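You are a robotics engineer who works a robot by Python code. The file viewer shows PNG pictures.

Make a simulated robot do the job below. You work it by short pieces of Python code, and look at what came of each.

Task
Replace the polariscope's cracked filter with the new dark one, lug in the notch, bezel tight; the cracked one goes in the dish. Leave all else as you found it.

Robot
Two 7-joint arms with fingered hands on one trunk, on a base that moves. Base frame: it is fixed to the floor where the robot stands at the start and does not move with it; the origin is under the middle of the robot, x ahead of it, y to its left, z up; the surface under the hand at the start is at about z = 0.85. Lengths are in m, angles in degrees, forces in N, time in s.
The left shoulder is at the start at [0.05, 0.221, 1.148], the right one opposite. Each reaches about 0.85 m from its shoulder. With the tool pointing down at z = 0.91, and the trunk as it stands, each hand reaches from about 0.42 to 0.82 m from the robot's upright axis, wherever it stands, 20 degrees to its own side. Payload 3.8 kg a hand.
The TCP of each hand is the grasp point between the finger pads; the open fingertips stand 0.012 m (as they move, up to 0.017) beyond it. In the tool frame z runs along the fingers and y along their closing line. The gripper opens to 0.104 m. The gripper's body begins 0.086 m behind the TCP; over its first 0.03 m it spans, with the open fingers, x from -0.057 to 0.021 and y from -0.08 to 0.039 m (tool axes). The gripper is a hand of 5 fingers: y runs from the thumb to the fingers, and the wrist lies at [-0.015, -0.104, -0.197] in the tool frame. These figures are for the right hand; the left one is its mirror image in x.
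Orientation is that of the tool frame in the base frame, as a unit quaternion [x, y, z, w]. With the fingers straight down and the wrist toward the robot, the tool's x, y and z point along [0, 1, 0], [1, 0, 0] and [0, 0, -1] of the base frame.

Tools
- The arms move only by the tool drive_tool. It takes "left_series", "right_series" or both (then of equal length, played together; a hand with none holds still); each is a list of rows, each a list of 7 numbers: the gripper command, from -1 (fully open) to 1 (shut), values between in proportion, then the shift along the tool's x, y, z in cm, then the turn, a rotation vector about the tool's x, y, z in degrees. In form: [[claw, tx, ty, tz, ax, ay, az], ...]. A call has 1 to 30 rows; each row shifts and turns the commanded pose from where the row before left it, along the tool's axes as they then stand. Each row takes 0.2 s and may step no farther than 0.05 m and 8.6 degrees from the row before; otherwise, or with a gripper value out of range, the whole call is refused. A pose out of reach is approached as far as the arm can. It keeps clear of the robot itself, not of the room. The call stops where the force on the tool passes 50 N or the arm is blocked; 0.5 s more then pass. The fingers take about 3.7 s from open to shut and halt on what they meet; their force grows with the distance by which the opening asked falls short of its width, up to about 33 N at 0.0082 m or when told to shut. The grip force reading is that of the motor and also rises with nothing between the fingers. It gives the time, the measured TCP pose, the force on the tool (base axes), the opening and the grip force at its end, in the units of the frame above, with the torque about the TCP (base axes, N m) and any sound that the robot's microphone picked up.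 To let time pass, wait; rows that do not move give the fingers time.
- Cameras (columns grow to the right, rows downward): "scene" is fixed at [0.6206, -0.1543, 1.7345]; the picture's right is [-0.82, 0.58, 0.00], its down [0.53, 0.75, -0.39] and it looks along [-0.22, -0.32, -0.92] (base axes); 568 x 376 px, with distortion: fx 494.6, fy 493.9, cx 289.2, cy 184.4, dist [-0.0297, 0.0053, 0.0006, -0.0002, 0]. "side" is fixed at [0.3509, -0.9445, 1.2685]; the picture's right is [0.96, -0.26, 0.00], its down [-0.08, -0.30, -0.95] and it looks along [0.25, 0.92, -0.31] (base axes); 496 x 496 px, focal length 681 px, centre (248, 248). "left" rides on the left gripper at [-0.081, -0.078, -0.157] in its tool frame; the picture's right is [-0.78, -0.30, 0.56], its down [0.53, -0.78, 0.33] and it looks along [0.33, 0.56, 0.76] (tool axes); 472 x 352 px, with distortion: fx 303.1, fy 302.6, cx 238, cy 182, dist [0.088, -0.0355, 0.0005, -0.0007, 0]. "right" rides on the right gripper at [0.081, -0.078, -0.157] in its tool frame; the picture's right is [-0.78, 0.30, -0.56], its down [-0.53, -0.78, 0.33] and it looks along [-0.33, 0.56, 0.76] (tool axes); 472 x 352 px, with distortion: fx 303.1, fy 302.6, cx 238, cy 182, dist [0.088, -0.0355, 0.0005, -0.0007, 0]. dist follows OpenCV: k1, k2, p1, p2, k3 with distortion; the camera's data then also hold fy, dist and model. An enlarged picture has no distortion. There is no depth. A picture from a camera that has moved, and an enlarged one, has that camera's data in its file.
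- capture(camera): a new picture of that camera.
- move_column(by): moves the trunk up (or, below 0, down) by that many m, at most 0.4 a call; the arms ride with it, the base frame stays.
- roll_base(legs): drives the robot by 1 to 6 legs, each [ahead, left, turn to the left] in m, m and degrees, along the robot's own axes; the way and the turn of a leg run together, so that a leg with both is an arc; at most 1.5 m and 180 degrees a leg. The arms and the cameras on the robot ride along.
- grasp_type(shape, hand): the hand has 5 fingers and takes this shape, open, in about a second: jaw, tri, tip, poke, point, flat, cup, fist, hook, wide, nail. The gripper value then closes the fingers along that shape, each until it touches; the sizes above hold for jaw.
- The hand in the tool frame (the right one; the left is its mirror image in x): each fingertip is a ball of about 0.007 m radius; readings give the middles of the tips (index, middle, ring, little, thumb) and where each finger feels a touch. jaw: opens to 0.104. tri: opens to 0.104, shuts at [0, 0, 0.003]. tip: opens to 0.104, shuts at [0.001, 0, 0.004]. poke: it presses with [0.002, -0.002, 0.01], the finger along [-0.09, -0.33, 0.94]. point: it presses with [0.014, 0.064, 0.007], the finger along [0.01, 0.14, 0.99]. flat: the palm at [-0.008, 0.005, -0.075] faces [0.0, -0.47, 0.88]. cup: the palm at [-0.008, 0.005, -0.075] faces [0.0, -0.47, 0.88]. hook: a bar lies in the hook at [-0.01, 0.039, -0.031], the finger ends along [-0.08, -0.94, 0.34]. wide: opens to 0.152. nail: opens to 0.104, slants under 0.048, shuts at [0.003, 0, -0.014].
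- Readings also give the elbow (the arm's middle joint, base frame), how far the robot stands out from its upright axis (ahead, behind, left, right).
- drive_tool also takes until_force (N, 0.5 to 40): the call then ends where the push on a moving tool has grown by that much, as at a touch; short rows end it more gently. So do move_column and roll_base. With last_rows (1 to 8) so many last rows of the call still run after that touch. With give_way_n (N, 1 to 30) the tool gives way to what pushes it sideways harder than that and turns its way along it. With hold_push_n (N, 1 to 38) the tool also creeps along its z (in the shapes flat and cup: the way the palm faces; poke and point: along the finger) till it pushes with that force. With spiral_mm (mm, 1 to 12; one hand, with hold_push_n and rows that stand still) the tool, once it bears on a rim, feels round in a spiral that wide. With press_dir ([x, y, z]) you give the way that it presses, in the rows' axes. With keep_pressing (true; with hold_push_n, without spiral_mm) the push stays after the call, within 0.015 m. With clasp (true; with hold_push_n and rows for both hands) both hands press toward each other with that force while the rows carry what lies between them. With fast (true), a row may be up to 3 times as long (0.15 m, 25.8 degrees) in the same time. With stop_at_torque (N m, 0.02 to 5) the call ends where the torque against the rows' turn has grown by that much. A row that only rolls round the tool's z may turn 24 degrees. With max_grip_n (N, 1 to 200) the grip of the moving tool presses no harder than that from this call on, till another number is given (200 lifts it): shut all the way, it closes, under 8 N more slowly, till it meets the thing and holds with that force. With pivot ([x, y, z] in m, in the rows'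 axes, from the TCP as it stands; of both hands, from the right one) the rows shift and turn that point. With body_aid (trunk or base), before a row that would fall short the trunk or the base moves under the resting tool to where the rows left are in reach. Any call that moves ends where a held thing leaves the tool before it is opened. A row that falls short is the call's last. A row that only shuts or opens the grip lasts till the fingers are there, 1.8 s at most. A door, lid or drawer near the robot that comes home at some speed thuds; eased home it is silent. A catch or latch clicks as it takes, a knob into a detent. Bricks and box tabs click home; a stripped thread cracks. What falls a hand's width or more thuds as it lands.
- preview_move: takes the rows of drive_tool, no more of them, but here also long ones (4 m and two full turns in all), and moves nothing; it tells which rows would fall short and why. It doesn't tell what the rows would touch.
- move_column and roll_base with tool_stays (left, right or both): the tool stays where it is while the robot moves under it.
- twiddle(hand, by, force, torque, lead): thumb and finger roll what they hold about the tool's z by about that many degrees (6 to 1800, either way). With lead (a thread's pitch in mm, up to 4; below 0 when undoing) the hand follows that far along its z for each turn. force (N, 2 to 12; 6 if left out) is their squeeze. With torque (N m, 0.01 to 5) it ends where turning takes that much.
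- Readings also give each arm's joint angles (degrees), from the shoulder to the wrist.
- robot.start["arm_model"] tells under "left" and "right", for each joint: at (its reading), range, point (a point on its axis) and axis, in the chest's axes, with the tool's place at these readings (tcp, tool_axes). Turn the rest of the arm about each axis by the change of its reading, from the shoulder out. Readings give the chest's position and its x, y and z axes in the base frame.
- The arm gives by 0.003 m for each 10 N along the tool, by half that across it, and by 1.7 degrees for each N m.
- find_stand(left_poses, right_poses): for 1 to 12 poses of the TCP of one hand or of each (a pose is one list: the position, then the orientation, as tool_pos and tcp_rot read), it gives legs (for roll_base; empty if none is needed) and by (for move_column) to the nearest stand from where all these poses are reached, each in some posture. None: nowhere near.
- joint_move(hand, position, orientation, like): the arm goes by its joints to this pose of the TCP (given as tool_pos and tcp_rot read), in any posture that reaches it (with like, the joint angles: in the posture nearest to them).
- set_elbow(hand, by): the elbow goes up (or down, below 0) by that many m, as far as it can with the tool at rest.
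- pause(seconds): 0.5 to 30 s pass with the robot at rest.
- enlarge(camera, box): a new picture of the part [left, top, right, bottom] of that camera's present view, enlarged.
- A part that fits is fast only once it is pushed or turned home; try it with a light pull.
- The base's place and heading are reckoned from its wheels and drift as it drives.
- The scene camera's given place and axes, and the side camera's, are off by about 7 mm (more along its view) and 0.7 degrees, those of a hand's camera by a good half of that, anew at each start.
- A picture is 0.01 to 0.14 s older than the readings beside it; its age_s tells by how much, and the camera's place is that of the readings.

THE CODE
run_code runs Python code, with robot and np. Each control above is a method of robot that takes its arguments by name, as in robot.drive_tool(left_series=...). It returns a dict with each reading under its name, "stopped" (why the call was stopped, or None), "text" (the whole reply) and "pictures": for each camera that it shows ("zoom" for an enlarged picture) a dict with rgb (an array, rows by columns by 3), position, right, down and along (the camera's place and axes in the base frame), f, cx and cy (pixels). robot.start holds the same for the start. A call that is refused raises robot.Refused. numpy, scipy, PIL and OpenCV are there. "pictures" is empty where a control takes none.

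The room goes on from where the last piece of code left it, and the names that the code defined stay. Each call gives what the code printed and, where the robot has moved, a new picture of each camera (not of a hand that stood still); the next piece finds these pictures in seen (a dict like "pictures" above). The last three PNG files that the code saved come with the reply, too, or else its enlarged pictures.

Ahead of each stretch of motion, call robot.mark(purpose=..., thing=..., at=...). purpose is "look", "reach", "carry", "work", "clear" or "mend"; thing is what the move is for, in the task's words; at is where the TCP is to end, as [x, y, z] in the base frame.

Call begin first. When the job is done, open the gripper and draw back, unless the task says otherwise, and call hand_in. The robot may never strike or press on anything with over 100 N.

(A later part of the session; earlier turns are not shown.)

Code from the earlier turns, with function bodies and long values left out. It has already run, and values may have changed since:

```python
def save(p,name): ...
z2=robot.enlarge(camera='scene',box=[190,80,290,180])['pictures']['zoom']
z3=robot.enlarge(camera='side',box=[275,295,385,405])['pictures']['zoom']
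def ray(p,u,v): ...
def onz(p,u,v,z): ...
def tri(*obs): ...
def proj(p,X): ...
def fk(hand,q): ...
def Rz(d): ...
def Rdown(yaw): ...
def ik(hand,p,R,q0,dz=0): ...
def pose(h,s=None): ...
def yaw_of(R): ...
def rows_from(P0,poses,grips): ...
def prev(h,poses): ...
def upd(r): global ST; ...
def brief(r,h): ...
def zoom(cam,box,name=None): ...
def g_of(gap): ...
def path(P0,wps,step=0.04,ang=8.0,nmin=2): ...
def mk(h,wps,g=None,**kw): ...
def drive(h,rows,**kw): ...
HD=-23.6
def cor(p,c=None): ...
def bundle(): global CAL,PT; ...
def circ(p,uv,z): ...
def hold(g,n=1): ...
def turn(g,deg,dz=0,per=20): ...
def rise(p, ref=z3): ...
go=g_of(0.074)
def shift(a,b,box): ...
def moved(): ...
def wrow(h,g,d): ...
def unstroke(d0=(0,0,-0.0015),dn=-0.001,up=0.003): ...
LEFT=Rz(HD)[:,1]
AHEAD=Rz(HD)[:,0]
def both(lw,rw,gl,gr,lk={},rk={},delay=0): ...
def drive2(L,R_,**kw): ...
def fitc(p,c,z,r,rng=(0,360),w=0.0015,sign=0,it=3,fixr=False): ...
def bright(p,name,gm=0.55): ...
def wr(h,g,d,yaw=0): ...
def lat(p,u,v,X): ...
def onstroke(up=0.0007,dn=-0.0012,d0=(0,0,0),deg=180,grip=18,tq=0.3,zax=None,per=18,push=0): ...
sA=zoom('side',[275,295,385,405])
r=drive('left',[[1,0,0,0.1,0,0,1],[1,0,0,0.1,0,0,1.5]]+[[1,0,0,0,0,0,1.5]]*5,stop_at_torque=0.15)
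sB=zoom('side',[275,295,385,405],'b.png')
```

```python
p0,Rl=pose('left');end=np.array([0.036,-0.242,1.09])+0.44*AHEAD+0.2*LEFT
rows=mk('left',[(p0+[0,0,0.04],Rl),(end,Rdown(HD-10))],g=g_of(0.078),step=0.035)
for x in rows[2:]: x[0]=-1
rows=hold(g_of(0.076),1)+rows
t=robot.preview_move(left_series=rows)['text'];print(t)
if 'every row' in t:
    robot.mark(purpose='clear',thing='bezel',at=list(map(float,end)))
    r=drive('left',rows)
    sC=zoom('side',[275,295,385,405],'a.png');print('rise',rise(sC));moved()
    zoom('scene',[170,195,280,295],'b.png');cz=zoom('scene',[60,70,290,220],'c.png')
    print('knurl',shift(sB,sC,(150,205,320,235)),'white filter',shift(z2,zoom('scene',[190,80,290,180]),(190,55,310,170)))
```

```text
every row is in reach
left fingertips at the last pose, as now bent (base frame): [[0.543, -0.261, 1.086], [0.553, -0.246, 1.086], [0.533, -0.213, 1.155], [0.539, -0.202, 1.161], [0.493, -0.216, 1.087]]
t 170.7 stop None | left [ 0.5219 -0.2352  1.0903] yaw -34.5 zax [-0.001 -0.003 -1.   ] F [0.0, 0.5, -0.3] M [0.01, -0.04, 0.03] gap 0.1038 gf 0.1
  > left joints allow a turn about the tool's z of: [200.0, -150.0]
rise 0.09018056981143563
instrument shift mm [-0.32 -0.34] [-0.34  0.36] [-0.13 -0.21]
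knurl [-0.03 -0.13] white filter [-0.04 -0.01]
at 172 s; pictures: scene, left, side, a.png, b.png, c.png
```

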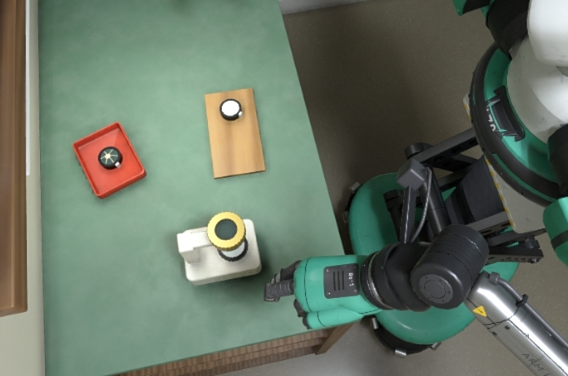

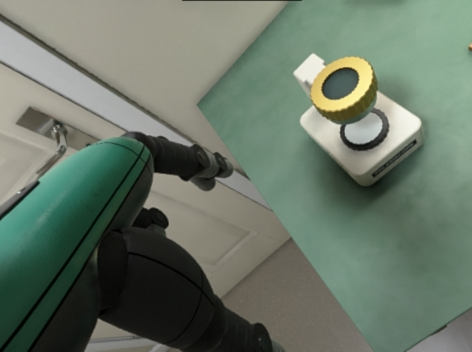

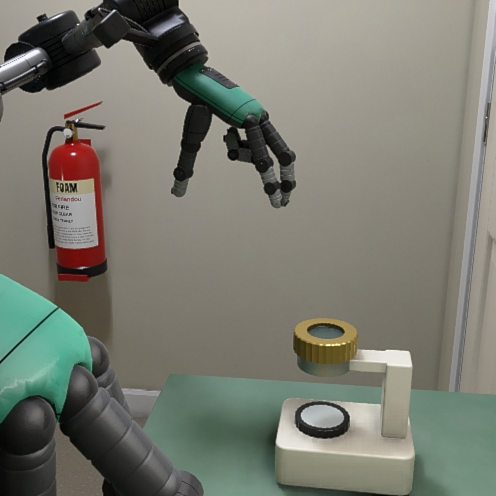

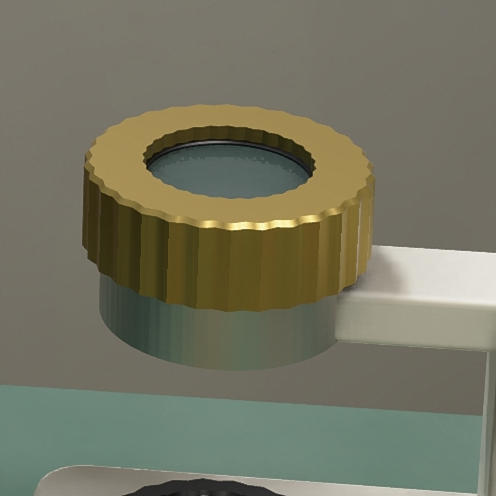

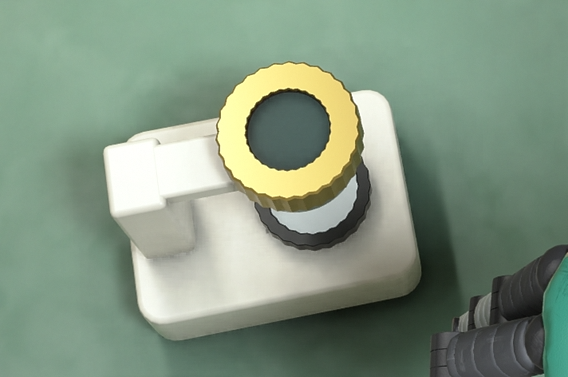

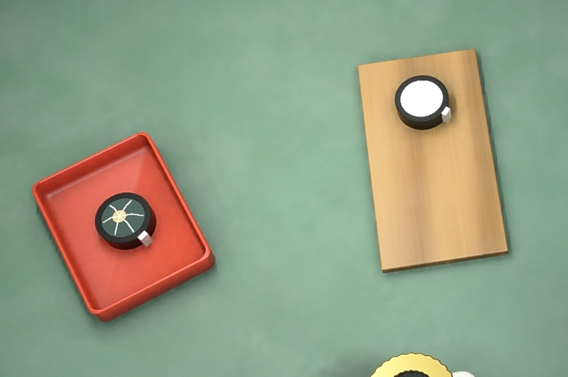

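Request:
hand_in()

```text
Handed in.
```

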